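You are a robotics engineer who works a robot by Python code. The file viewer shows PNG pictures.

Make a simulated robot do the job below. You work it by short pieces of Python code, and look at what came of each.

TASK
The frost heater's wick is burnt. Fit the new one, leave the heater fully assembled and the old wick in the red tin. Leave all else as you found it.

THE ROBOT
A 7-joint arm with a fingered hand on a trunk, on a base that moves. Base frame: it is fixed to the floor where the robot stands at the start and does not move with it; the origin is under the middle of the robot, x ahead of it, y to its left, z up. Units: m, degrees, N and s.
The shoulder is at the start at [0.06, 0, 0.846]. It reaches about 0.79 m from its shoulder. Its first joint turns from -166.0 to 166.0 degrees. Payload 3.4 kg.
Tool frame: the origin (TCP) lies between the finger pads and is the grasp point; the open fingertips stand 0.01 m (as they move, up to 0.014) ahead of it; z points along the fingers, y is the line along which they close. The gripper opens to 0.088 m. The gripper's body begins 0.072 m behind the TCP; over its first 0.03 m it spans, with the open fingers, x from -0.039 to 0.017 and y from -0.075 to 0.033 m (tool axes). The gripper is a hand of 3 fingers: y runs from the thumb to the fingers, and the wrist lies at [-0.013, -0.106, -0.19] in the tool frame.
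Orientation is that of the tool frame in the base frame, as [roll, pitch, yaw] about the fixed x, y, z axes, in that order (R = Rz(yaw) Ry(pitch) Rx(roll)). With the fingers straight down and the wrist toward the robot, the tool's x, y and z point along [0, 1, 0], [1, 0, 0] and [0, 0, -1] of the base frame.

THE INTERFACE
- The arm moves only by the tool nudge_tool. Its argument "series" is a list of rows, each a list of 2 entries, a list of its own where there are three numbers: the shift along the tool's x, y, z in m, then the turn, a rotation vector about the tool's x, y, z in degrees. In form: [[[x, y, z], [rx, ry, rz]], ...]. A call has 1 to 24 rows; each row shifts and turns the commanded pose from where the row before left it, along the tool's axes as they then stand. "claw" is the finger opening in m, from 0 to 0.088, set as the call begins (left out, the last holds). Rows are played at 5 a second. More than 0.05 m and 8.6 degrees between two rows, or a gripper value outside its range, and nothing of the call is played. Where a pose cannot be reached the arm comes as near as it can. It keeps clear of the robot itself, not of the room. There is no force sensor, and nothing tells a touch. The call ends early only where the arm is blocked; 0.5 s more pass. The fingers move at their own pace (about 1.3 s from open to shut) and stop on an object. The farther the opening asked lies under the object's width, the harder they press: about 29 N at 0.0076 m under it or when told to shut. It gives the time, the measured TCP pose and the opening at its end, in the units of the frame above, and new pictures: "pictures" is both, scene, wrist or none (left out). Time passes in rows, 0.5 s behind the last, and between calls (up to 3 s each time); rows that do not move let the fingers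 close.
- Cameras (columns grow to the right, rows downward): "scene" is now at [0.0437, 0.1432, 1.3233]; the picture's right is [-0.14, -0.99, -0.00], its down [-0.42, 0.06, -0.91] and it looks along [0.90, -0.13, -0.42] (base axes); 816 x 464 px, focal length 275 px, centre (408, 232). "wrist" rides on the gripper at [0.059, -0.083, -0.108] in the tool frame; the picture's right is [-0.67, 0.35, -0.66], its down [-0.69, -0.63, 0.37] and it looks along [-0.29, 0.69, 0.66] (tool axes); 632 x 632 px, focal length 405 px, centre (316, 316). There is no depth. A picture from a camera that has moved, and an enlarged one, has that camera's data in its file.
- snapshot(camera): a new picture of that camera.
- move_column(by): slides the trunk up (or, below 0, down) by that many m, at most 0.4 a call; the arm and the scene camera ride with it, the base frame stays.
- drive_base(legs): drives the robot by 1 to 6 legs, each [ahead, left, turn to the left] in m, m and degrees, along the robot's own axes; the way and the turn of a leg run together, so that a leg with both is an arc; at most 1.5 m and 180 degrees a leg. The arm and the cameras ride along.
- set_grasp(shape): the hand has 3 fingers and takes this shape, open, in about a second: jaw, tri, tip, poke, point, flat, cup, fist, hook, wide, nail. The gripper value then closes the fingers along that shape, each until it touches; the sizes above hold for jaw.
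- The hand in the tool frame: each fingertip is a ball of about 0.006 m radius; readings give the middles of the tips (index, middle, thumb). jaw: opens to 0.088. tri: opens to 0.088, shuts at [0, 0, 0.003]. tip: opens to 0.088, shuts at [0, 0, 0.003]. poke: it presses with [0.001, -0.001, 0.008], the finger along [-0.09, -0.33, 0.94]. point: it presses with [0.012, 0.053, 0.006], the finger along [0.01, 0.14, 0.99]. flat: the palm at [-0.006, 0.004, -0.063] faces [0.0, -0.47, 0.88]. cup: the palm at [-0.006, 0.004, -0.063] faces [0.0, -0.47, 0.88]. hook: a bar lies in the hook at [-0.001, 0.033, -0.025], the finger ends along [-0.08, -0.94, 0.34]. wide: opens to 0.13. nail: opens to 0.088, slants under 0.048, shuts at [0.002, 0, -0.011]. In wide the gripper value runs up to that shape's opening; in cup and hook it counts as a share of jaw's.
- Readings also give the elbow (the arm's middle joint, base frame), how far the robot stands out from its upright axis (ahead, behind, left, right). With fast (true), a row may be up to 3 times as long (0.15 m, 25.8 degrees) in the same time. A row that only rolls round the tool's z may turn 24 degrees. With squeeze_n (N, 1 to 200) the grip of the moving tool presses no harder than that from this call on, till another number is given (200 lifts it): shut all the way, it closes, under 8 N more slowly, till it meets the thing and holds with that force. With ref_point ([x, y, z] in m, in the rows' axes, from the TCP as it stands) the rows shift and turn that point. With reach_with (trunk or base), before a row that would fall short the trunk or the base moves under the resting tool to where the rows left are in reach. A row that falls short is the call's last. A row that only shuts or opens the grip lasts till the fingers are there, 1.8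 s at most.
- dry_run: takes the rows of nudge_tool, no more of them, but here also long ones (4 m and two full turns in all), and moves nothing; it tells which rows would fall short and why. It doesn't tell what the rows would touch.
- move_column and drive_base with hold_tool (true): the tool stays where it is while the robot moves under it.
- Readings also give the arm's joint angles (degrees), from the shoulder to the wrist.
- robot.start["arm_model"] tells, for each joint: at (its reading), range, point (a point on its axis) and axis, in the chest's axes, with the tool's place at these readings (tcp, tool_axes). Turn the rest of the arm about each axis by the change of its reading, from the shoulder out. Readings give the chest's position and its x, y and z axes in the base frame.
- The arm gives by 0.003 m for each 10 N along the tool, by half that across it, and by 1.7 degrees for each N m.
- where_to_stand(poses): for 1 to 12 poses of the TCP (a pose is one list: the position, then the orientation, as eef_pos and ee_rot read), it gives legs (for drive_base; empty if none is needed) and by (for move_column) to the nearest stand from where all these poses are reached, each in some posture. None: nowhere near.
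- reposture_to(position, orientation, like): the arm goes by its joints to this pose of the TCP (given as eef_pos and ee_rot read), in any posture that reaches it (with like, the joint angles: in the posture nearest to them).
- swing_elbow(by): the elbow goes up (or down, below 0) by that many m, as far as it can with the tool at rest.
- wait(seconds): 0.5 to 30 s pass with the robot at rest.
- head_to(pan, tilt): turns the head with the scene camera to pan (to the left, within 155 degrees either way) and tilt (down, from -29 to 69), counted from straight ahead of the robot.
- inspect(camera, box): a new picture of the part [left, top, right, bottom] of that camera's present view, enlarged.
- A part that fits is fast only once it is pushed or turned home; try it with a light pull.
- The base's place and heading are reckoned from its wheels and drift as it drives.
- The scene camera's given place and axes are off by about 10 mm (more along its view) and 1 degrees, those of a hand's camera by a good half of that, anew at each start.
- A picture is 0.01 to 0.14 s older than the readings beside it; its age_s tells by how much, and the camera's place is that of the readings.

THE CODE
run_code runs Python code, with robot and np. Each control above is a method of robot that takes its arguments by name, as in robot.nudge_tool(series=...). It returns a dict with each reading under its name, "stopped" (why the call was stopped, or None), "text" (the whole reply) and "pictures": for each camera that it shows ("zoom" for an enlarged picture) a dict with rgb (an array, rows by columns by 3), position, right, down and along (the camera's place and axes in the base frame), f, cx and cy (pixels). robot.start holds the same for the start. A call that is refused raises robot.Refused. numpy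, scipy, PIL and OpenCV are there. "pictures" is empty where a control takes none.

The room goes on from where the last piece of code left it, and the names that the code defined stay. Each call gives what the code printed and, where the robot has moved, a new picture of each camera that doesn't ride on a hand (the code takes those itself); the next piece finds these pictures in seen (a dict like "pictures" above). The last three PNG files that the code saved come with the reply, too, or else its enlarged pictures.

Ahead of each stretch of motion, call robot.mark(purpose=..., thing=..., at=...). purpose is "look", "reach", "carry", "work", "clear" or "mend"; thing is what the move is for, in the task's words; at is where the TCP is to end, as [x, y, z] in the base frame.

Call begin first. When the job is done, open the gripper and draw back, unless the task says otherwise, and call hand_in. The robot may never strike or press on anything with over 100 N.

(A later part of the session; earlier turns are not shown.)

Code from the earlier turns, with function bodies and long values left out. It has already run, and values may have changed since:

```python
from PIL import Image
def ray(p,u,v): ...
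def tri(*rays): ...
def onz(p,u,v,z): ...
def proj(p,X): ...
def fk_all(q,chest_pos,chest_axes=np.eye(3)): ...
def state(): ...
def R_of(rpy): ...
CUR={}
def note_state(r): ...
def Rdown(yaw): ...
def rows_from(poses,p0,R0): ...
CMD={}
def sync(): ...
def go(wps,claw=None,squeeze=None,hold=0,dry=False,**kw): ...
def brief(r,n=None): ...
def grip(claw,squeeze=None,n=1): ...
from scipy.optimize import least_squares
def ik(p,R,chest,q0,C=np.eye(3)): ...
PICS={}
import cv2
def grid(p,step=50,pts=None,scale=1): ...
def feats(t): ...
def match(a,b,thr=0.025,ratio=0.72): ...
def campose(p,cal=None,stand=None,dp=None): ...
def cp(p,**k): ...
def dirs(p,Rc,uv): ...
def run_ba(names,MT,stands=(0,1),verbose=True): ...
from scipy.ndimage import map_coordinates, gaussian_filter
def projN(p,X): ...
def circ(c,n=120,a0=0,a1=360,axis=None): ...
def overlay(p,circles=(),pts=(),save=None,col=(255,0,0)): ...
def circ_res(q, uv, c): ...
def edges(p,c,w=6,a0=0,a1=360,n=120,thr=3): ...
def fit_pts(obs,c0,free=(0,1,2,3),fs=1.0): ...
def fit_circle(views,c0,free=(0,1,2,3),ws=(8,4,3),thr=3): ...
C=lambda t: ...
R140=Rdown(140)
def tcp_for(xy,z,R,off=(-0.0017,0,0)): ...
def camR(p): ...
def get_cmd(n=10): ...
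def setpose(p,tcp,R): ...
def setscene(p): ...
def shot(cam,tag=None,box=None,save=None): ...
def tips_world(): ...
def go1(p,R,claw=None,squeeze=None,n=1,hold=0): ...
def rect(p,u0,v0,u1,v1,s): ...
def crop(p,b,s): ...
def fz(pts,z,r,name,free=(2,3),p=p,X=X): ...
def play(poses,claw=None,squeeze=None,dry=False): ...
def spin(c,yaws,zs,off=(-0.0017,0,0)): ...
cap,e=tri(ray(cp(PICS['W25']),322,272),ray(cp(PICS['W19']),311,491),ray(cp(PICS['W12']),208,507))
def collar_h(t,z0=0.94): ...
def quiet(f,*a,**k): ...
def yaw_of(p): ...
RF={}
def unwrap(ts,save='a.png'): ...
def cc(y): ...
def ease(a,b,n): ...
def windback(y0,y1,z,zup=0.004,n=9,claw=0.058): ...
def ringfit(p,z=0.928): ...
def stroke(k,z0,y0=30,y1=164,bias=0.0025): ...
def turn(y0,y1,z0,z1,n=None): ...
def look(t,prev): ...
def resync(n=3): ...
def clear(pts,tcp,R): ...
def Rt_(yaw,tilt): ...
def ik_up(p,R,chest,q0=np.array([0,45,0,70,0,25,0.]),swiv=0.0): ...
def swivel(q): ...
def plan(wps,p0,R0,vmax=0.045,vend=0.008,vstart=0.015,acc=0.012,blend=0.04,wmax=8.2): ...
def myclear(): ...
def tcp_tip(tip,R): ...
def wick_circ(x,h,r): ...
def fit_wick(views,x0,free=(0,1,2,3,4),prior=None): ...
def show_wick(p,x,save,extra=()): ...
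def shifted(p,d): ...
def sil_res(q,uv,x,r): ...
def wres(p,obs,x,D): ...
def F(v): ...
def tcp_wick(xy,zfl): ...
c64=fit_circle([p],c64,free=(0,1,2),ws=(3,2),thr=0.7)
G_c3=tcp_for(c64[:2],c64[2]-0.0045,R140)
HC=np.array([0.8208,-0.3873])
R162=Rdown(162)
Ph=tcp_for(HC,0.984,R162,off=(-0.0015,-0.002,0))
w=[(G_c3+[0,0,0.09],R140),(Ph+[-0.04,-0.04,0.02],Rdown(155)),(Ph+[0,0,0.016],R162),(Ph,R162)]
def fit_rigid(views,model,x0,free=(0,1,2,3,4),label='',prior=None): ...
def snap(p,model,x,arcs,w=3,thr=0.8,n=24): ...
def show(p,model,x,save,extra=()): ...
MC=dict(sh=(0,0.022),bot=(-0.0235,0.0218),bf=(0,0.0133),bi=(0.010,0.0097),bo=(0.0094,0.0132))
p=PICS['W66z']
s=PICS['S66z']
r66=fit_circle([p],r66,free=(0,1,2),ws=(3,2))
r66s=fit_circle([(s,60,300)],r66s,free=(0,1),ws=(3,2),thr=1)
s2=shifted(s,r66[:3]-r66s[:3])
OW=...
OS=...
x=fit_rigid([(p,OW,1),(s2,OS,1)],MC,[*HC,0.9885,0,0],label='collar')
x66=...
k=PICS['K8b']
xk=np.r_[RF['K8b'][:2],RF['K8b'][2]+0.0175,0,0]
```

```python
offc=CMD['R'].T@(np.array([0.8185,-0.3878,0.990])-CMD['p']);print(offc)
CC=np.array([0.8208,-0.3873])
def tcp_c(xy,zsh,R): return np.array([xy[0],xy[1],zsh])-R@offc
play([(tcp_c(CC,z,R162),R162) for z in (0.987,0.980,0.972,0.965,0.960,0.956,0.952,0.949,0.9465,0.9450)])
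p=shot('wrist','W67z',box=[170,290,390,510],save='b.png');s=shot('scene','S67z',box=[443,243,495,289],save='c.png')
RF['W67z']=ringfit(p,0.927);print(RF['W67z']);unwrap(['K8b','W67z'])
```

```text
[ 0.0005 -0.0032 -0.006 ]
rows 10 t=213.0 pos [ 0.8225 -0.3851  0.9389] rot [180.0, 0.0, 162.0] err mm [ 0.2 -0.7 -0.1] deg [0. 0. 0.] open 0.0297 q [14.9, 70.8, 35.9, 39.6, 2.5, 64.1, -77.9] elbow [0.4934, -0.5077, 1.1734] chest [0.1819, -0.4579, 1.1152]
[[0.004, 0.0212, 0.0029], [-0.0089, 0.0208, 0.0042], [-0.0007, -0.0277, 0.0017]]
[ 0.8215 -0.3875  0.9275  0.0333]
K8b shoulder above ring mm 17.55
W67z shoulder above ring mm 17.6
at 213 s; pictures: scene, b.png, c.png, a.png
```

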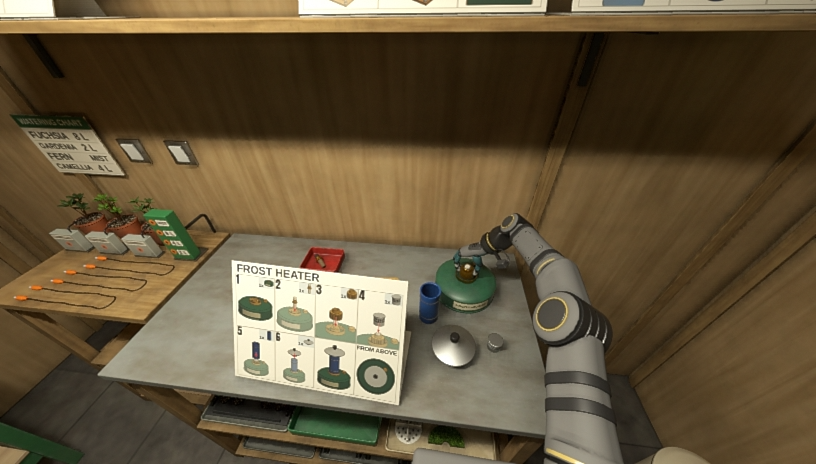

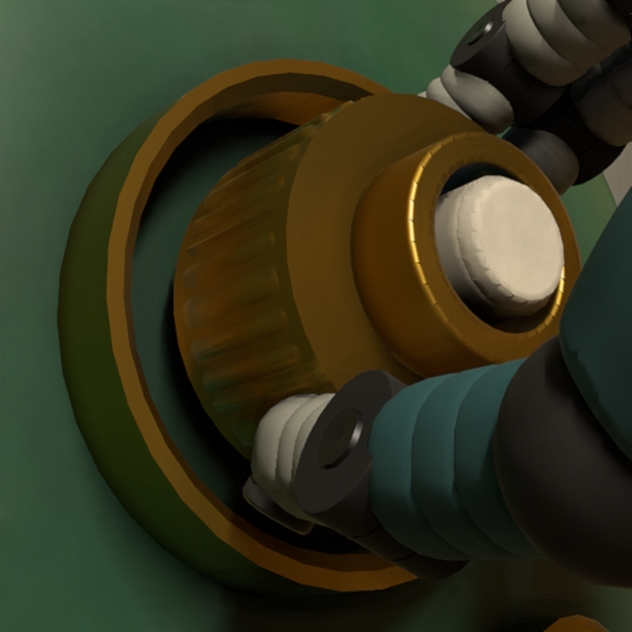

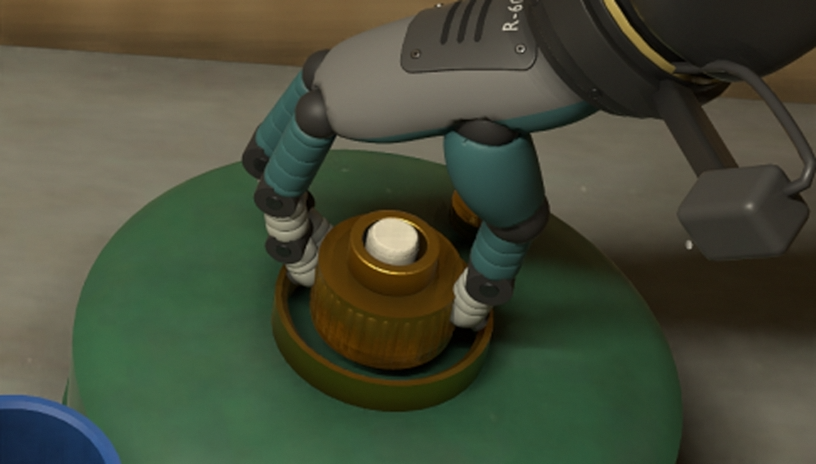

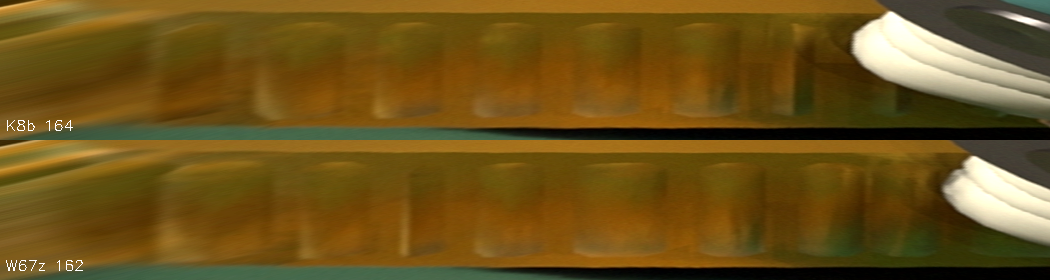

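```python
def cc(y): return np.array([np.interp(y,[28,45,80,110,140,164],[0.8221,0.8219,0.8214,0.8211,0.8211,0.8213]),np.interp(y,[28,45,80,110,140,164],[-0.3866,-0.3867,-0.3869,-0.3871,-0.3873,-0.3875])])
robot.mark(purpose='work', thing='collar of the frost heater (screw on)', at=tcp_c(cc(30),0.943,Rdown(30)).tolist())
ys=np.r_[162,158,np.linspace(158,34,16)[1:],30];zs=np.linspace(0.9433,0.9427,len(ys))
play([(tcp_c(cc(y),z,Rdown(y)),Rdown(y)) for y,z in zip(ys,zs)])
resync()
def unwrap(ts,save='a.png'):
    rows=[];hs=[]
    for t in ts:
        p=PICS[t];q=cp(p);a=yaw_of(p)-140
        if t not in RF: RF[t]=ringfit(p,0.927)
        r=RF[t]
        A,Z=np.meshgrid(np.radians(np.arange(120,225,0.1)+a),np.arange(0.020,-0.008,-0.0002))
        X=np.stack([r[0]+0.022*np.cos(A),r[1]+0.022*np.sin(A),r[2]+Z],-1)
        uv=projN(q,X.reshape(-1,3)).reshape(*A.shape,2)-0.5
        im=cv2.remap(p['rgb'],uv[...,0].astype('f4'),uv[...,1].astype('f4'),cv2.INTER_CUBIC).astype(float)
        im=np.ascontiguousarray(np.clip(im*110/im[...,0].mean(),0,255).astype('u1'))
        g=gaussian_filter(im[:,300:800,0].astype(float).mean(1),0.8);d=np.gradient(g)*(-1 if yaw_of(p)>70 else 1)
        lo,hi=(5,40)
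        if yaw_of(p)<=70:   # groove tops are the strongest rise; the shoulder edge is the first one above them
            j2=d[:52].argmax();lo,hi=max(j2-15,1),j2-6
        j=lo+d[lo:hi].argmax();j=j+0.5*(d[j-1]-d[j+1])/(d[j-1]-2*d[j]+d[j+1])
        print(t,'yaw',round(yaw_of(p)),'ring',r[:3],'shoulder above ring mm',round(20-0.2*j,2));hs.append(20-0.2*j)
        cv2.putText(im,f'{t} {yaw_of(p):.0f}',(5,130),0,0.5,(255,255,255));rows.append(im)
    Image.fromarray(np.vstack(rows)).save(save);return hs
shot('wrist','T1b',box=[170,290,390,510],save='b.png');unwrap(['W67z','T1b','K9a'])
```

```text
rows 18 t=217.0 pos [ 0.8217 -0.3898  0.9382] rot [179.8, 0.0, 29.7] err mm [-1.5 -0.2  1.5] deg [-0.17 -0.1  -0.3 ] open 0.0293 q [-38.8, 68.3, -48.8, 53.6, 9.3, 59.2, 74.9] elbow [0.4543, -0.3243, 1.1916] chest [0.1816, -0.458, 1.1152]
[[0.0054, 0.0212, 0.0029], [-0.009, 0.0204, 0.0032], [0.0007, -0.0262, 0.0031]]
drift mm [0.3 0.5 0.6] [ 0.03 -0.02 -0.08]
W67z yaw 162 ring [ 0.8215 -0.3875  0.9275] shoulder above ring mm 17.59
T1b yaw 30 ring [ 0.8242 -0.3895  0.9213] shoulder above ring mm 17.47
K9a yaw 30 ring [ 0.8238 -0.3849  0.9271] shoulder above ring mm 18.91
at 217 s; pictures: scene, b.png, a.png
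```

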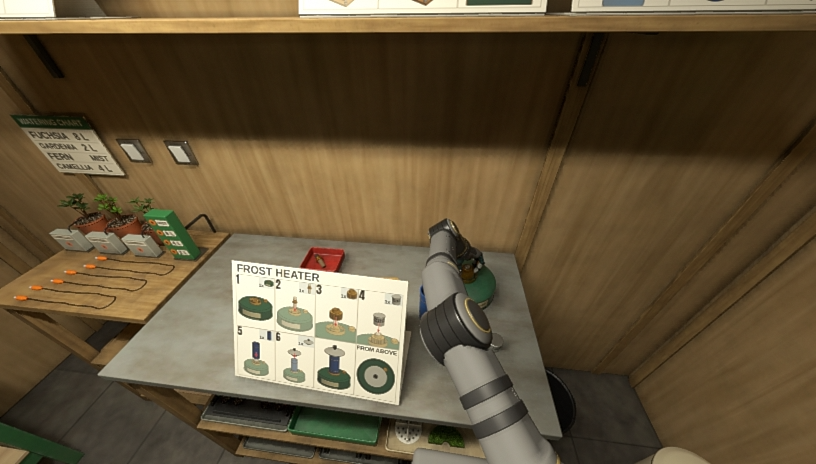

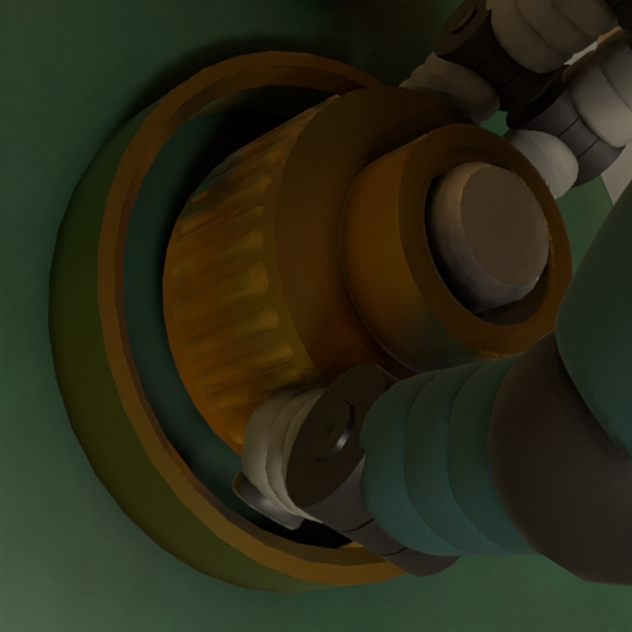

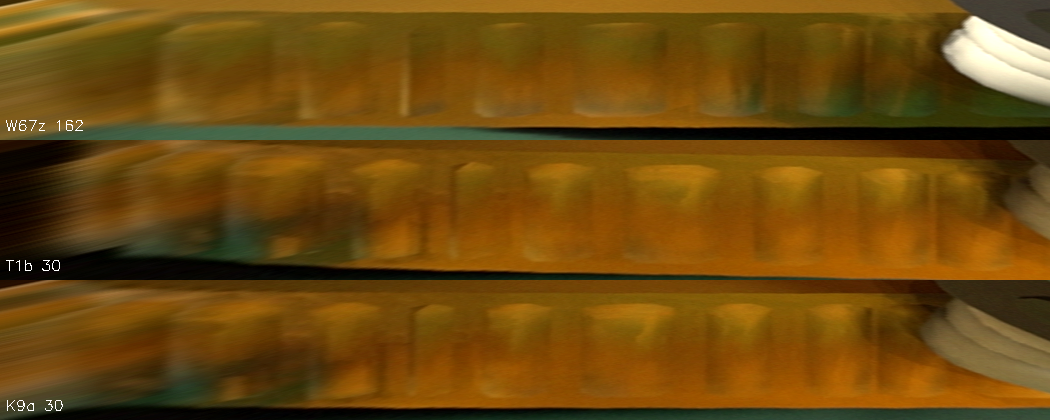

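```python
p=PICS['T1b']
c0,e,n=fit_pts([(p,[(97,260),(105,195),(135,130),(185,80),(235,55),(275,50),(340,62),(112,365),(155,460),(220,535),(300,578),(360,584)])],[*cc(30),0.926,0.0333],free=(0,1,2),fs=2)
RF['T1b']=fit_circle([(p,-50,130)],c0,free=(0,1,2),ws=(3,2),thr=1);overlay(p,[RF['T1b']],save='b.png')
def ringfit(p,z=0.927,xy=None):
    a=yaw_of(p)-140;best=None;xy=cc(yaw_of(p)) if xy is None else xy
    for dz in (-0.002,0,0.002):
        for dx,dy in ((0,0),(-.0012,-.0012),(-.0012,.0012),(.0012,-.0012),(.0012,.0012)):
            c=np.array([xy[0]+dx,xy[1]+dy,z+dz,0.0333])
            try: c=quiet(fit_circle,[(p,60+a,240+a)],c,free=(0,1,2),ws=(8,4),thr=1.5)
            except Exception: continue
            E=edges(p,c,3,60+a,240+a,thr=1.5);sc=(abs(circ_res(cp(p),E,c))<0.8).sum() if len(E) else 0
            sc-=4*np.linalg.norm((c[:3]-[*xy,z])*1000)
            if best is None or sc>best[0]: best=(sc,c)
    return best[1]
print(ringfit(p))
unwrap(['W67z','T1b','K9a','K8a']);
```

```text
circle [ 0.823  -0.3857  0.926   0.0333] med px 0.25 115
[ 0.823  -0.3857  0.926   0.0333]
W67z yaw 162 ring [ 0.8215 -0.3875  0.9275] shoulder above ring mm 17.59
T1b yaw 30 ring [ 0.823  -0.3857  0.926 ] shoulder above ring mm 18.66
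K9a yaw 30 ring [ 0.8238 -0.3849  0.9271] shoulder above ring mm 18.91
K8a yaw 30 ring [ 0.8227 -0.3854  0.9274] shoulder above ring mm 18.69
at 217 s; pictures: b.png, a.png
```

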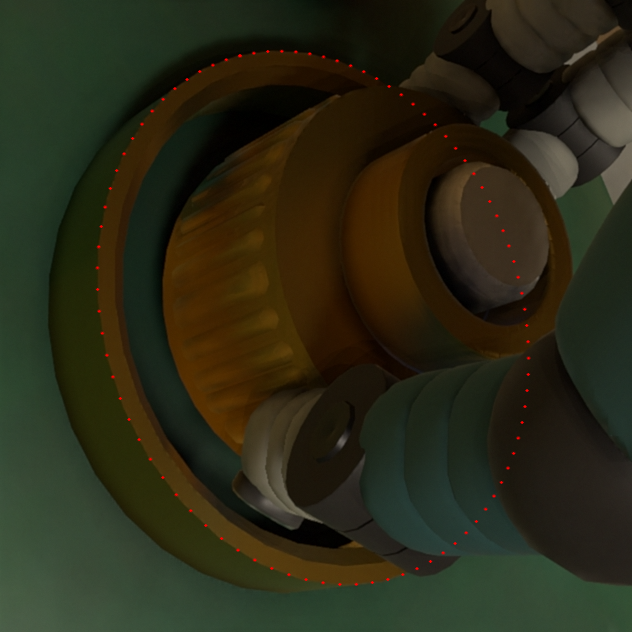

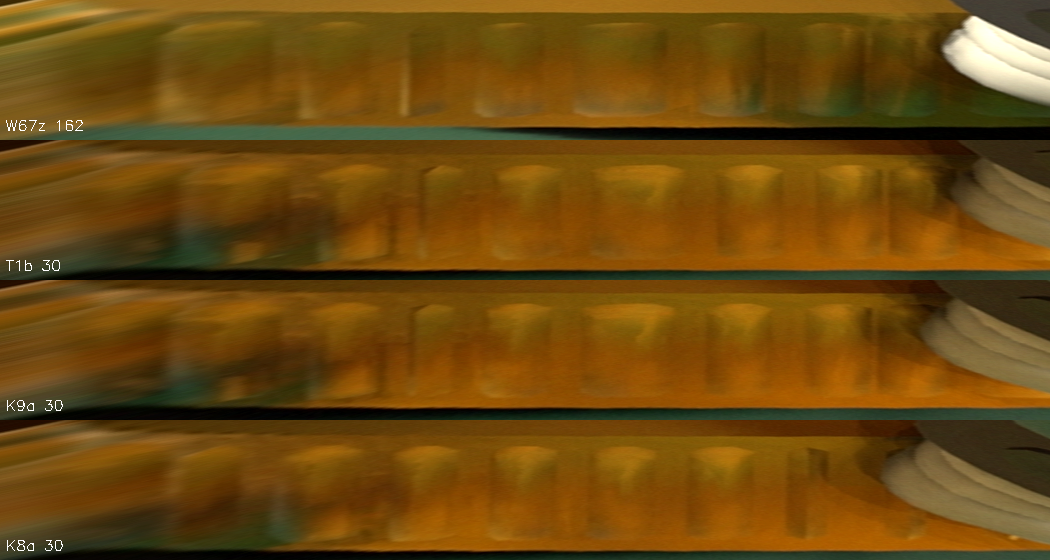

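```python
def tighten(k,z0=0.9378,y1=30,sq=28):
    windback(30,164,z0)
    grip(0.0,squeeze=sq,n=1)
    shot('wrist',f'T{k}a',box=[170,290,390,510])
    if y1 is None: return
    ys=np.r_[160,np.linspace(160,y1+4,int(np.ceil((156-y1)/8.4))+1)[1:],y1];zs=z0-0.0003-(164-ys)/360*0.0015
    play([(tcp_for(cc(y),z,Rdown(y)),Rdown(y)) for y,z in zip(ys,zs)])
    shot('wrist',f'T{k}b',box=[170,290,390,510],save='b.png')
    resync(2)
tighten(2,0.9385);tighten(3,0.9382)
unwrap(['T2a','T2b','T3a','T3b']);
```

```text
rows 13 t=220.0 pos [ 0.82   -0.3869  0.9366] rot [179.8, 0.1, 164.2] err mm [ 0.3  0.1 -1.9] deg [ 0.16 -0.15  0.2 ] open 0.058 q [14.9, 72.1, 36.6, 37.5, 2.1, 66.4, -80.0] elbow [0.4933, -0.5099, 1.1697] chest [0.1819, -0.4581, 1.1152]
rows 1 t=221.4 pos [ 0.8199 -0.3868  0.9365] rot [179.9, 0.1, 164.1] err mm [ 0.2  0.2 -2. ] deg [ 0.07 -0.12  0.1 ] open 0.035 q [14.9, 72.0, 36.5, 37.7, 2.1, 66.3, -80.0] elbow [0.4933, -0.5099, 1.1697] chest [0.1819, -0.4581, 1.1152]
[[0.0058, 0.0224, 0.0028], [-0.0083, 0.0249, 0.0024], [0.0002, -0.0238, 0.002]]
rows 17 t=225.4 pos [ 0.8242 -0.3863  0.9371] rot [-180.0, -0.1, 30.2] err mm [ 0.7 -0.5 -0.5] deg [ 0.05 -0.09  0.2 ] open 0.0296 q [-38.9, 68.6, -48.8, 53.1, 9.6, 59.2, 74.7] elbow [0.4546, -0.3253, 1.1892] chest [0.1814, -0.4574, 1.1141]
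[[0.0058, 0.0224, 0.0028], [-0.0104, 0.0247, 0.0027], [0.0002, -0.0238, 0.002]]
drift mm [ 0.  -0.5  0.4] [ 0.02 -0.05  0.04]
rows 13 t=228.6 pos [ 0.8187 -0.3867  0.939 ] rot [-179.8, 0.3, 164.1] err mm [-1.   0.3  0.8] deg [-0.27 -0.23  0.1 ] open 0.0599 q [14.1, 70.9, 33.5, 38.3, 5.1, 66.2, -80.6] elbow [0.4939, -0.5075, 1.1738] chest [0.1804, -0.4582, 1.1143]
rows 1 t=230.4 pos [ 0.819  -0.3854  0.9382] rot [-179.8, 0.2, 164.0] err mm [-0.7  1.6  0. ] deg [-0.25 -0.14 -0.  ] open 0.0318 q [14.1, 70.7, 33.5, 38.6, 5.2, 66.0, -80.5] elbow [0.4922, -0.5059, 1.1731] chest [0.1803, -0.4579, 1.1143]
[[0.0058, 0.023, 0.0033], [-0.0094, 0.0244, 0.0044], [0.0013, -0.025, 0.0031]]
rows 17 t=234.6 pos [ 0.8259 -0.385   0.9385] rot [179.9, 0.1, 30.0] err mm [2.4 0.8 1.2] deg [-0.14  0.04  0.  ] open 0.0296 q [-39.1, 69.6, -50.9, 51.9, 12.1, 60.2, 73.8] elbow [0.4525, -0.3226, 1.1852] chest [0.1816, -0.4573, 1.116]
[[0.0044, 0.0218, 0.0028], [-0.0085, 0.0227, 0.0043], [-0.0001, -0.0255, 0.0031]]
drift mm [ 0.1 -0.3  0.8] [ 0.03  0.03 -0.01]
T2a yaw 164 ring [ 0.8209 -0.3874  0.9279] shoulder above ring mm 17.15
T2b yaw 30 ring [ 0.8213 -0.3866  0.927 ] shoulder above ring mm 19.65
T3a yaw 164 ring [ 0.822  -0.3888  0.9264] shoulder above ring mm 16.44
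T3b yaw 30 ring [ 0.8197 -0.3865  0.9258] shoulder above ring mm 18.58
at 235 s; pictures: scene, b.png, a.png
```

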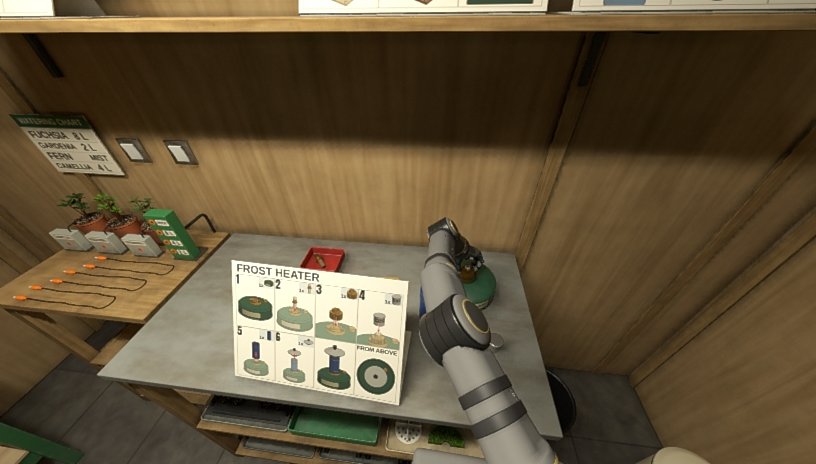

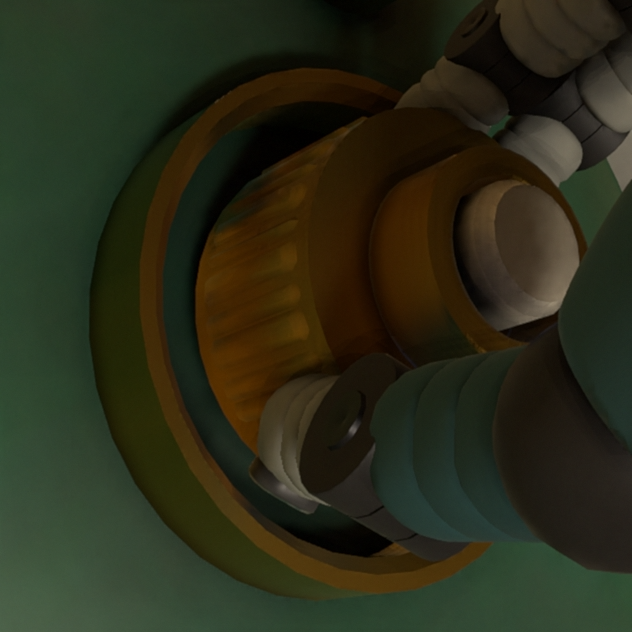

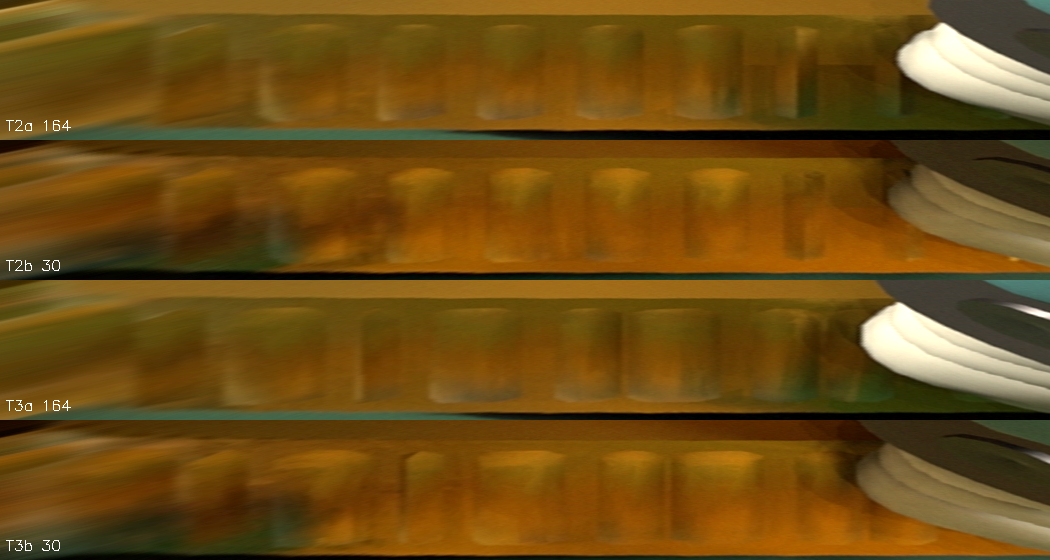

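```python
for k in (4,5,6): tighten(k,0.9379)
unwrap(['T4a','T4b','T5a','T5b','T6a','T6b']);
```

```text
rows 13 t=237.7 pos [ 0.8199 -0.3865  0.937 ] rot [-179.7, 0.0, 164.4] err mm [ 0.2  0.5 -0.9] deg [-0.29  0.08  0.4 ] open 0.0595 q [13.8, 71.8, 33.8, 36.9, 4.5, 66.9, -80.5] elbow [0.4928, -0.506, 1.1683] chest [0.1812, -0.4586, 1.1151]
rows 1 t=239.5 pos [ 0.8202 -0.387   0.9369] rot [-179.9, -0.1, 164.2] err mm [ 0.5  0.  -1. ] deg [-0.07  0.12  0.2 ] open 0.0311 q [13.8, 71.8, 33.8, 36.9, 4.5, 66.9, -80.4] elbow [0.4928, -0.506, 1.1683] chest [0.1812, -0.4586, 1.1151]
[[0.007, 0.0227, 0.0026], [-0.0104, 0.025, 0.002], [-0.0004, -0.0238, 0.0028]]
rows 17 t=244.0 pos [ 0.8242 -0.3865  0.9361] rot [-180.0, 0.0, 30.0] err mm [ 0.7 -0.7 -0.9] deg [0. 0. 0.] open 0.0309 q [-40.2, 70.4, -53.2, 52.8, 14.8, 59.9, 72.6] elbow [0.4517, -0.3193, 1.1842] chest [0.1814, -0.4581, 1.1151]
[[0.0049, 0.0235, 0.0021], [-0.0098, 0.0235, 0.0031], [0.0007, -0.0238, 0.0023]]
drift mm [-0.   0.4  0.1] [-0.12  0.    0.02]
rows 13 t=247.8 pos [ 0.8194 -0.387   0.9386] rot [180.0, 0.0, 164.1] err mm [-0.3  0.   0.7] deg [ 0.  -0.   0.1] open 0.0582 q [13.1, 70.7, 30.6, 37.5, 8.1, 66.7, -81.5] elbow [0.4907, -0.5024, 1.1702] chest [0.1811, -0.4586, 1.1151]
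rows 1 t=249.6 pos [ 0.8207 -0.3864  0.9381] rot [-179.9, 0.0, 164.1] err mm [1.  0.6 0.2] deg [-0.1   0.03  0.1 ] open 0.0323 q [13.0, 70.7, 30.6, 37.6, 8.1, 66.6, -81.4] elbow [0.4907, -0.5024, 1.1702] chest [0.181, -0.4584, 1.1151]
[[0.006, 0.0224, 0.0031], [-0.009, 0.0234, 0.0033], [0.0018, -0.0254, 0.0028]]
rows 17 t=253.8 pos [ 0.8246 -0.3869  0.9383] rot [179.6, 0.0, 29.8] err mm [ 1.1 -1.1  1.3] deg [-0.35 -0.2  -0.2 ] open 0.0307 q [-40.3, 70.3, -53.2, 52.6, 14.3, 60.2, 73.2] elbow [0.4545, -0.3207, 1.1828] chest [0.1817, -0.4582, 1.1151]
[[0.0063, 0.0219, 0.0032], [-0.009, 0.0234, 0.0033], [0.0013, -0.0242, 0.0023]]
drift mm [-0.3 -0.7  1.3] [ 0.08 -0.05  0.03]
rows 13 t=257.0 pos [ 0.8199 -0.3871  0.9393] rot [-179.7, 0.0, 164.0] err mm [ 0.2 -0.1  1.4] deg [-0.29  0.08 -0.  ] open 0.0586 q [12.3, 70.3, 28.3, 37.8, 10.3, 66.6, -82.0] elbow [0.4944, -0.5028, 1.1751] chest [0.1811, -0.4586, 1.1151]
rows 1 t=258.7 pos [ 0.8196 -0.3866  0.9394] rot [-179.7, 0.0, 164.1] err mm [-0.1  0.4  1.5] deg [-0.29  0.08  0.1 ] open 0.0336 q [12.3, 70.2, 28.3, 37.9, 10.4, 66.6, -82.0] elbow [0.4944, -0.5028, 1.1751] chest [0.1811, -0.4584, 1.1151]
[[0.0055, 0.0225, 0.0045], [-0.0103, 0.0247, 0.0032], [0.0002, -0.0248, 0.0032]]
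rows 17 t=262.6 pos [ 0.8236 -0.3864  0.9379] rot [179.6, 0.2, 29.8] err mm [ 0.1 -0.6  0.9] deg [-0.45 -0.03 -0.2 ] open 0.0309 q [-40.4, 71.1, -54.2, 51.9, 15.5, 60.8, 72.9] elbow [0.4516, -0.3177, 1.1793] chest [0.1811, -0.4586, 1.1151]
[[0.006, 0.0222, 0.0031], [-0.0093, 0.0244, 0.0042], [-0.0005, -0.0242, 0.0021]]
drift mm [0.3 0.2 0.5] [-0.02 -0.   -0.05]
T4a yaw 164 ring [ 0.8207 -0.3872  0.928 ] shoulder above ring mm 15.84
T4b yaw 30 ring [ 0.8213 -0.3864  0.9271] shoulder above ring mm 16.89
T5a yaw 164 ring [ 0.8212 -0.3881  0.9262] shoulder above ring mm 15.35
T5b yaw 30 ring [ 0.8213 -0.3865  0.9253] shoulder above ring mm 17.97
T6a yaw 164 ring [ 0.8214 -0.3888  0.9267] shoulder above ring mm 14.74
T6b yaw 30 ring [ 0.8215 -0.3867  0.9259] shoulder above ring mm 16.37
at 263 s; pictures: scene, b.png, a.png
```

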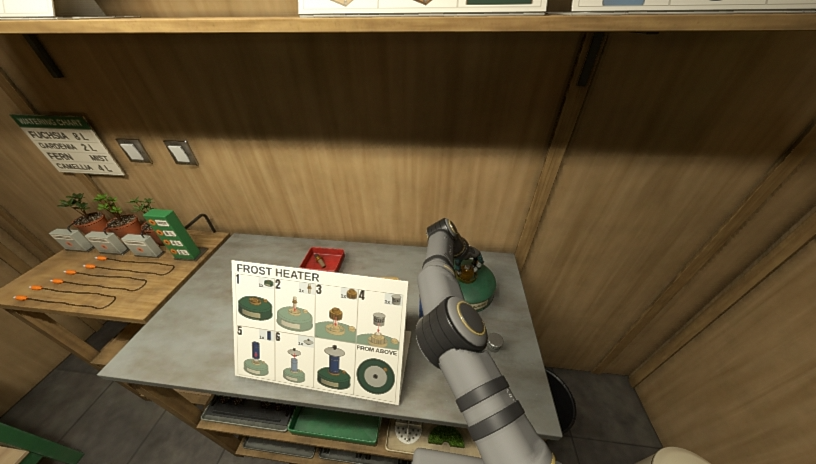

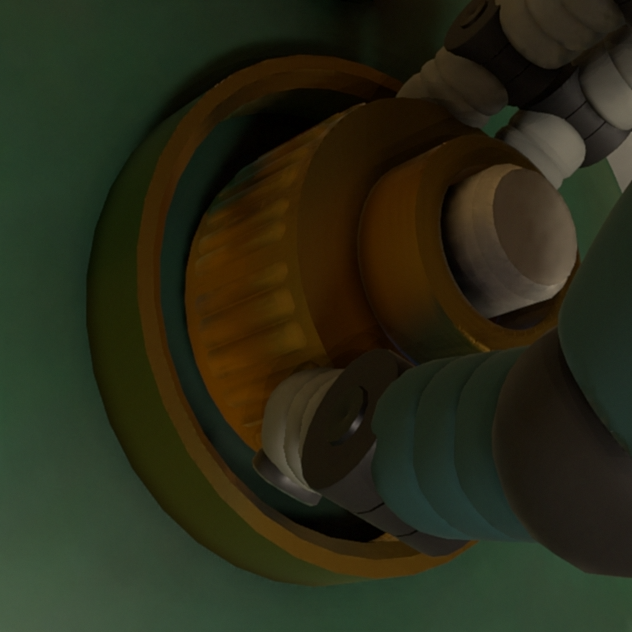

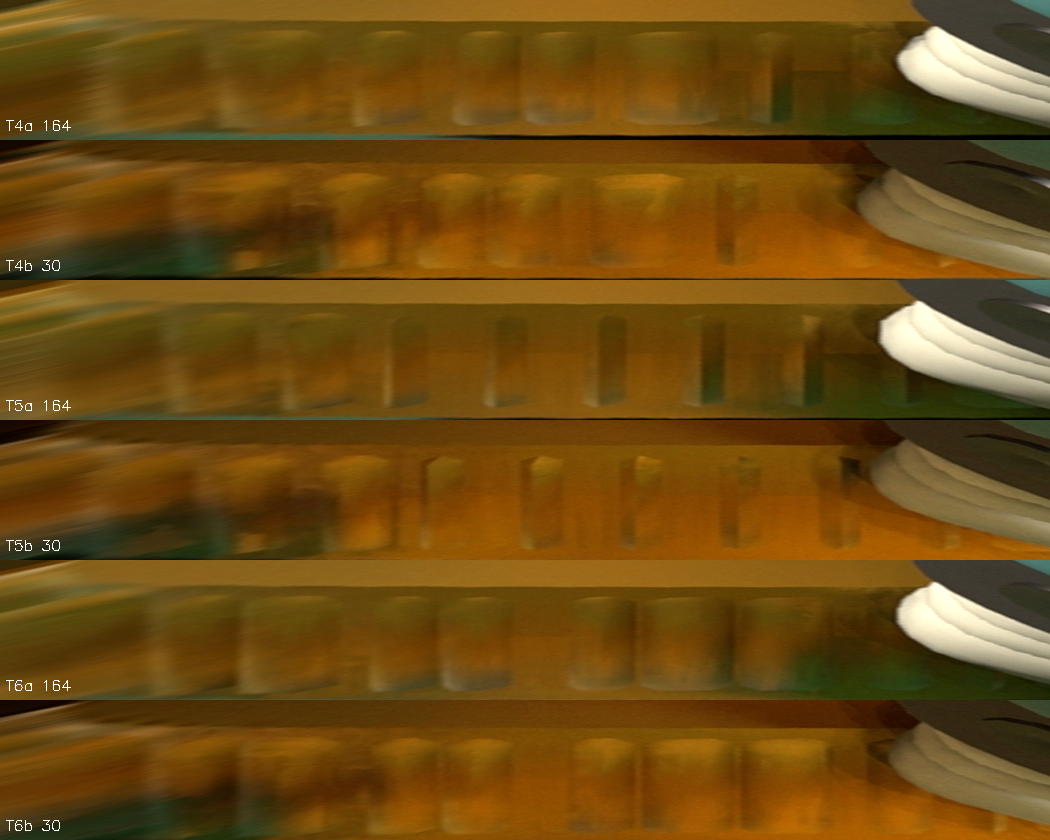

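```python
tighten(7,0.9372)
tighten(8,0.9370,y1=None)
unwrap(['T7a','T7b','T8a','W23z']);shot('scene','T8s',box=[422,243,512,318],save='c.png');
```

```text
rows 13 t=265.7 pos [ 0.8187 -0.3865  0.9385] rot [179.9, 0.1, 164.1] err mm [-1.   0.5  1.3] deg [ 0.07 -0.12  0.1 ] open 0.0585 q [12.4, 70.0, 27.7, 38.5, 11.5, 66.2, -82.7] elbow [0.492, -0.5022, 1.1749] chest [0.181, -0.4587, 1.1155]
rows 1 t=267.1 pos [ 0.8197 -0.3853  0.936 ] rot [179.9, 0.0, 164.0] err mm [ 0.   1.7 -1.2] deg [ 0.1  -0.03 -0.  ] open 0.0398 q [12.4, 69.9, 27.7, 38.6, 11.5, 66.1, -82.6] elbow [0.4926, -0.5014, 1.1766] chest [0.1812, -0.4583, 1.1154]
[[0.0048, 0.0242, 0.0034], [-0.0092, 0.0258, 0.0031], [-0.0007, -0.0282, 0.0033]]
rows 17 t=271.0 pos [ 0.8246 -0.3863  0.9368] rot [179.9, -0.3, 29.9] err mm [ 1.1 -0.5  0.5] deg [ 0.06 -0.31 -0.1 ] open 0.0295 q [-41.2, 71.8, -56.6, 52.6, 18.6, 60.2, 71.5] elbow [0.4486, -0.3186, 1.1813] chest [0.1815, -0.4584, 1.1156]
[[0.0053, 0.0216, 0.0024], [-0.0082, 0.024, 0.0027], [0.0009, -0.0244, 0.0037]]
drift mm [-0.6 -0.2  0.4] [0.09 0.12 0.  ]
rows 13 t=274.1 pos [ 0.8209 -0.3873  0.9366] rot [-179.8, 0.3, 163.9] err mm [ 1.2 -0.3 -0.4] deg [-0.28 -0.23 -0.1 ] open 0.0596 q [11.1, 70.0, 24.7, 37.4, 14.0, 66.8, -83.1] elbow [0.4936, -0.4957, 1.1733] chest [0.182, -0.4591, 1.1132]
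rows 1 t=275.7 pos [ 0.8208 -0.3868  0.9369] rot [-179.8, 0.0, 163.8] err mm [ 1.1  0.2 -0.1] deg [-0.19  0.06 -0.2 ] open 0.0359 q [11.0, 70.0, 24.7, 37.4, 14.0, 66.7, -82.9] elbow [0.4937, -0.4982, 1.1753] chest [0.1821, -0.459, 1.1132]
[[0.0051, 0.0228, 0.0028], [-0.0098, 0.0235, 0.0037], [0.0001, -0.0256, 0.0025]]
T7a yaw 164 ring [ 0.8216 -0.3885  0.9262] shoulder above ring mm 14.42
T7b yaw 30 ring [ 0.8205 -0.387   0.9257] shoulder above ring mm 15.58
T8a yaw 164 ring [ 0.8197 -0.3889  0.9279] shoulder above ring mm 13.65
W23z yaw 140 ring [ 0.8218 -0.3857  0.927 ] shoulder above ring mm 13.13
at 276 s; pictures: scene, b.png, a.png, c.png
```

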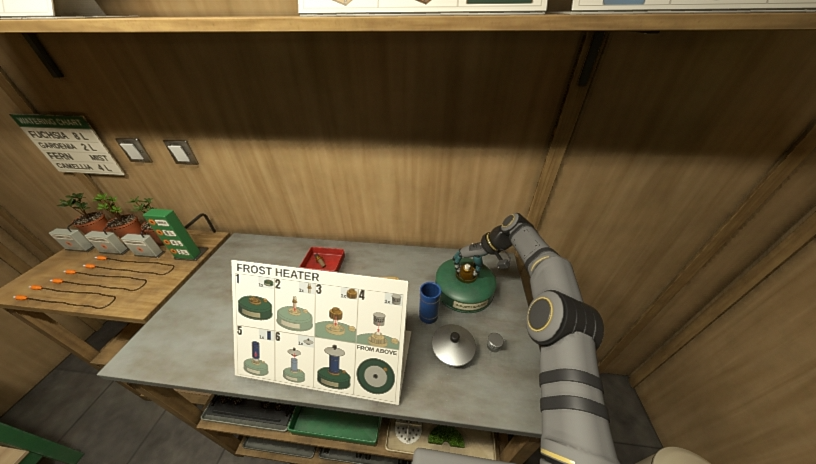

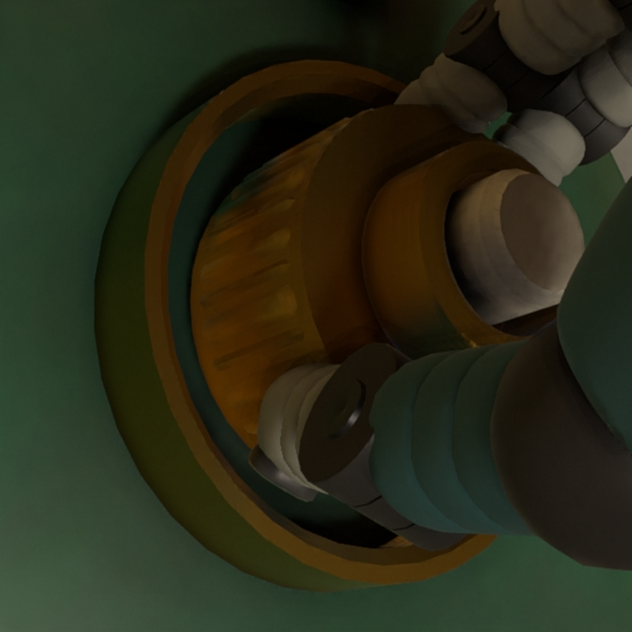

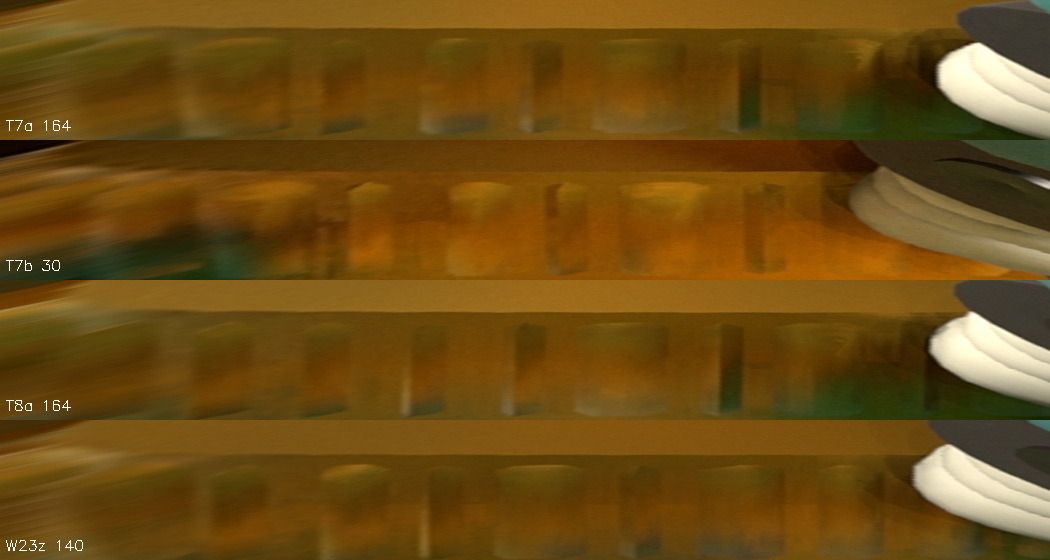

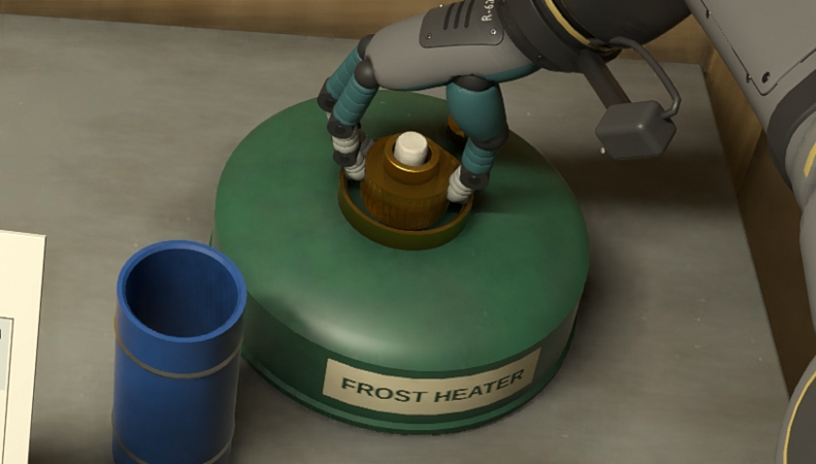

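```python
def tstep(y0,y1,t,prev,z=0.9368):
    n=int(np.ceil(abs(y1-y0)/8.0));ys=np.linspace(y0,y1,n+1)[1:]
    play([(tcp_for(cc(y),z,Rdown(y)),Rdown(y)) for y in ys])
    shot('wrist',t,box=[170,290,390,510]);p=shot('wrist',t+'f');unwrap(prev+[t])
    r=RF[t];capn=cap+[r[0]-0.8222,r[1]+0.3858,r[2]-0.927];overlay(p,[[*capn,0.0105]],save='wrist.png')
tstep(164,62,'T8b',['T8a'])
```

```text
rows 13 t=278.8 pos [ 0.8237 -0.3847  0.9353] rot [-179.9, 0.0, 61.8] err mm [ 1.2  0.6 -1.5] deg [ 0.05  0.09 -0.2 ] open 0.0307 q [-41.2, 56.6, -44.8, 75.0, 17.5, 31.5, 36.2] elbow [0.4347, -0.3286, 1.2373] chest [0.1823, -0.4589, 1.1131]
[[0.004, 0.0234, 0.0029], [-0.0098, 0.0235, 0.0037], [-0.0012, -0.0248, 0.0024]]
T8a yaw 164 ring [ 0.8197 -0.3889  0.9279] shoulder above ring mm 13.65
T8b yaw 62 ring [ 0.8208 -0.3855  0.9275] shoulder above ring mm 15.35
at 279 s; pictures: scene, a.png, wrist.png
```

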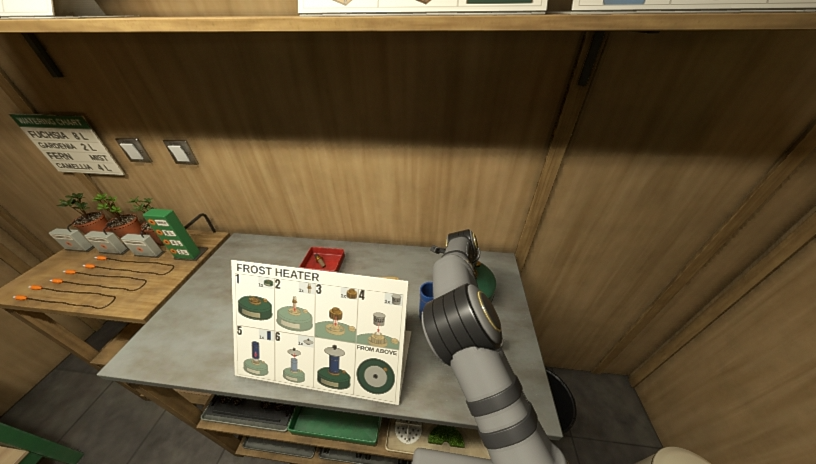

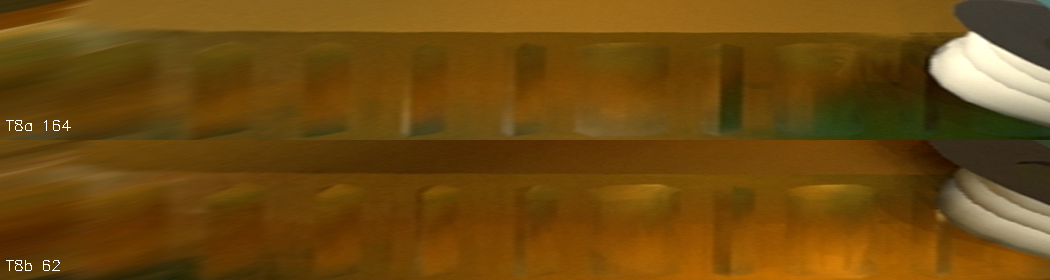

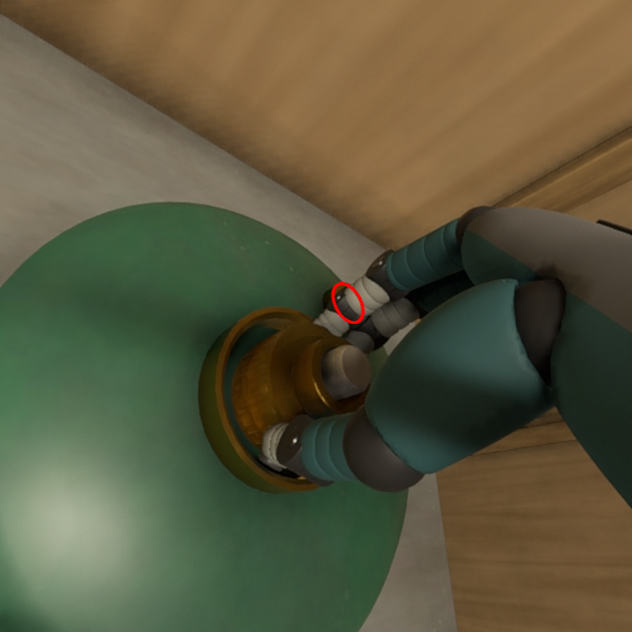

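```python
tstep(62,30,'T8c',['T8a','T8b'])
```

```text
rows 4 t=280.2 pos [ 0.8239 -0.3865  0.9368] rot [179.8, 0.0, 29.9] err mm [ 0.4 -0.7  0. ] deg [-0.17 -0.1  -0.1 ] open 0.0306 q [-41.8, 72.9, -58.7, 52.8, 21.1, 60.5, 70.5] elbow [0.4536, -0.3136, 1.1734] chest [0.1821, -0.4585, 1.1162]
[[0.004, 0.0234, 0.0029], [-0.0098, 0.0235, 0.0037], [-0.0019, -0.0249, 0.0023]]
T8a yaw 164 ring [ 0.8197 -0.3889  0.9279] shoulder above ring mm 13.65
T8b yaw 62 ring [ 0.8208 -0.3855  0.9275] shoulder above ring mm 15.35
T8c yaw 30 ring [ 0.8217 -0.3858  0.9272] shoulder above ring mm 14.79
at 280 s; pictures: scene, a.png, wrist.png
```

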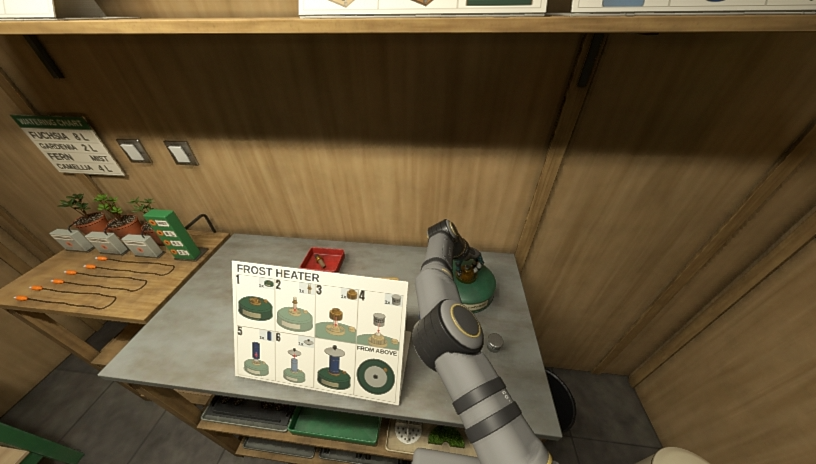

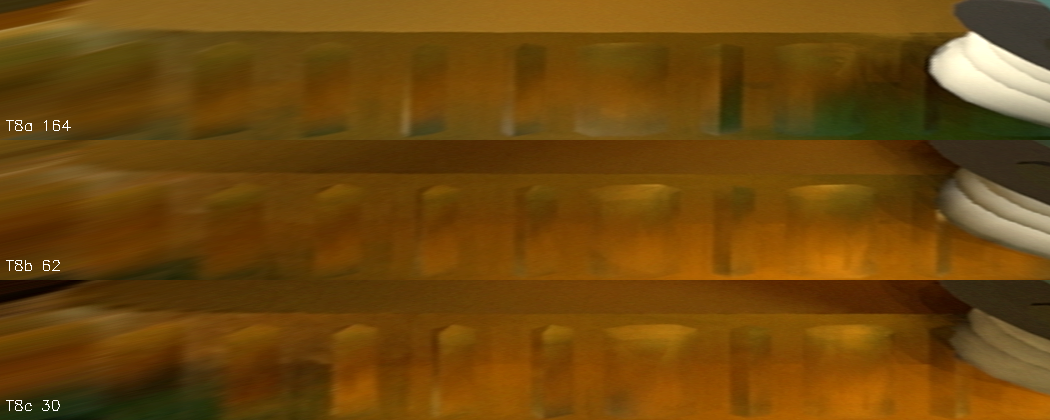

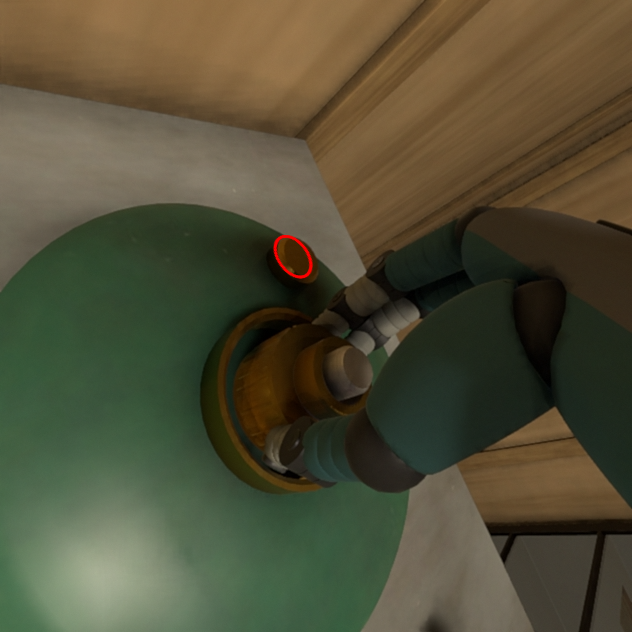

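```python
resync(2)
windback(30,150,0.9368,n=8)
grip(0.0,squeeze=28,n=2)
shot('wrist','T9a',box=[170,290,390,510])
tstep(150,126,'T9b',['T9a']);shot('scene','T9s',box=[422,243,512,318],save='c.png');
```

```text
drift mm [0.3 0.6 0.4] [-0.15 -0.06  0.04]
rows 12 t=283.1 pos [ 0.8197 -0.387   0.9358] rot [179.8, 0.1, 150.1] err mm [-0.  -0.5 -1. ] deg [ 0.12 -0.19  0.1 ] open 0.0574 q [12.7, 60.0, 21.2, 55.8, 19.5, 50.7, -75.6] elbow [0.4814, -0.5035, 1.217] chest [0.1818, -0.4588, 1.1128]
rows 2 t=284.7 pos [ 0.8198 -0.3875  0.9354] rot [179.8, 0.1, 150.1] err mm [ 0.1 -1.  -1.4] deg [ 0.12 -0.19  0.1 ] open 0.0326 q [12.7, 60.1, 21.1, 55.7, 19.5, 50.7, -75.5] elbow [0.4814, -0.5035, 1.217] chest [0.182, -0.4589, 1.1128]
[[0.0062, 0.0237, 0.0029], [-0.0091, 0.0244, 0.0027], [0.0002, -0.0242, 0.0021]]
rows 3 t=285.8 pos [ 0.8202 -0.386   0.937 ] rot [-179.9, 0.0, 126.3] err mm [ 0.1 -0.2  0.2] deg [-0.06  0.08  0.3 ] open 0.0305 q [8.4, 49.9, 14.3, 72.4, 22.4, 30.7, -55.2] elbow [0.4603, -0.4876, 1.2556] chest [0.1819, -0.4589, 1.1127]
[[0.0064, 0.0232, 0.0026], [-0.0097, 0.0222, 0.0039], [-0.0004, -0.0252, 0.003]]
T9a yaw 150 ring [ 0.8206 -0.3873  0.9276] shoulder above ring mm 13.23
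T9b yaw 126 ring [ 0.8204 -0.387   0.9275] shoulder above ring mm 13.04
at 286 s; pictures: scene, a.png, wrist.png, c.png
```

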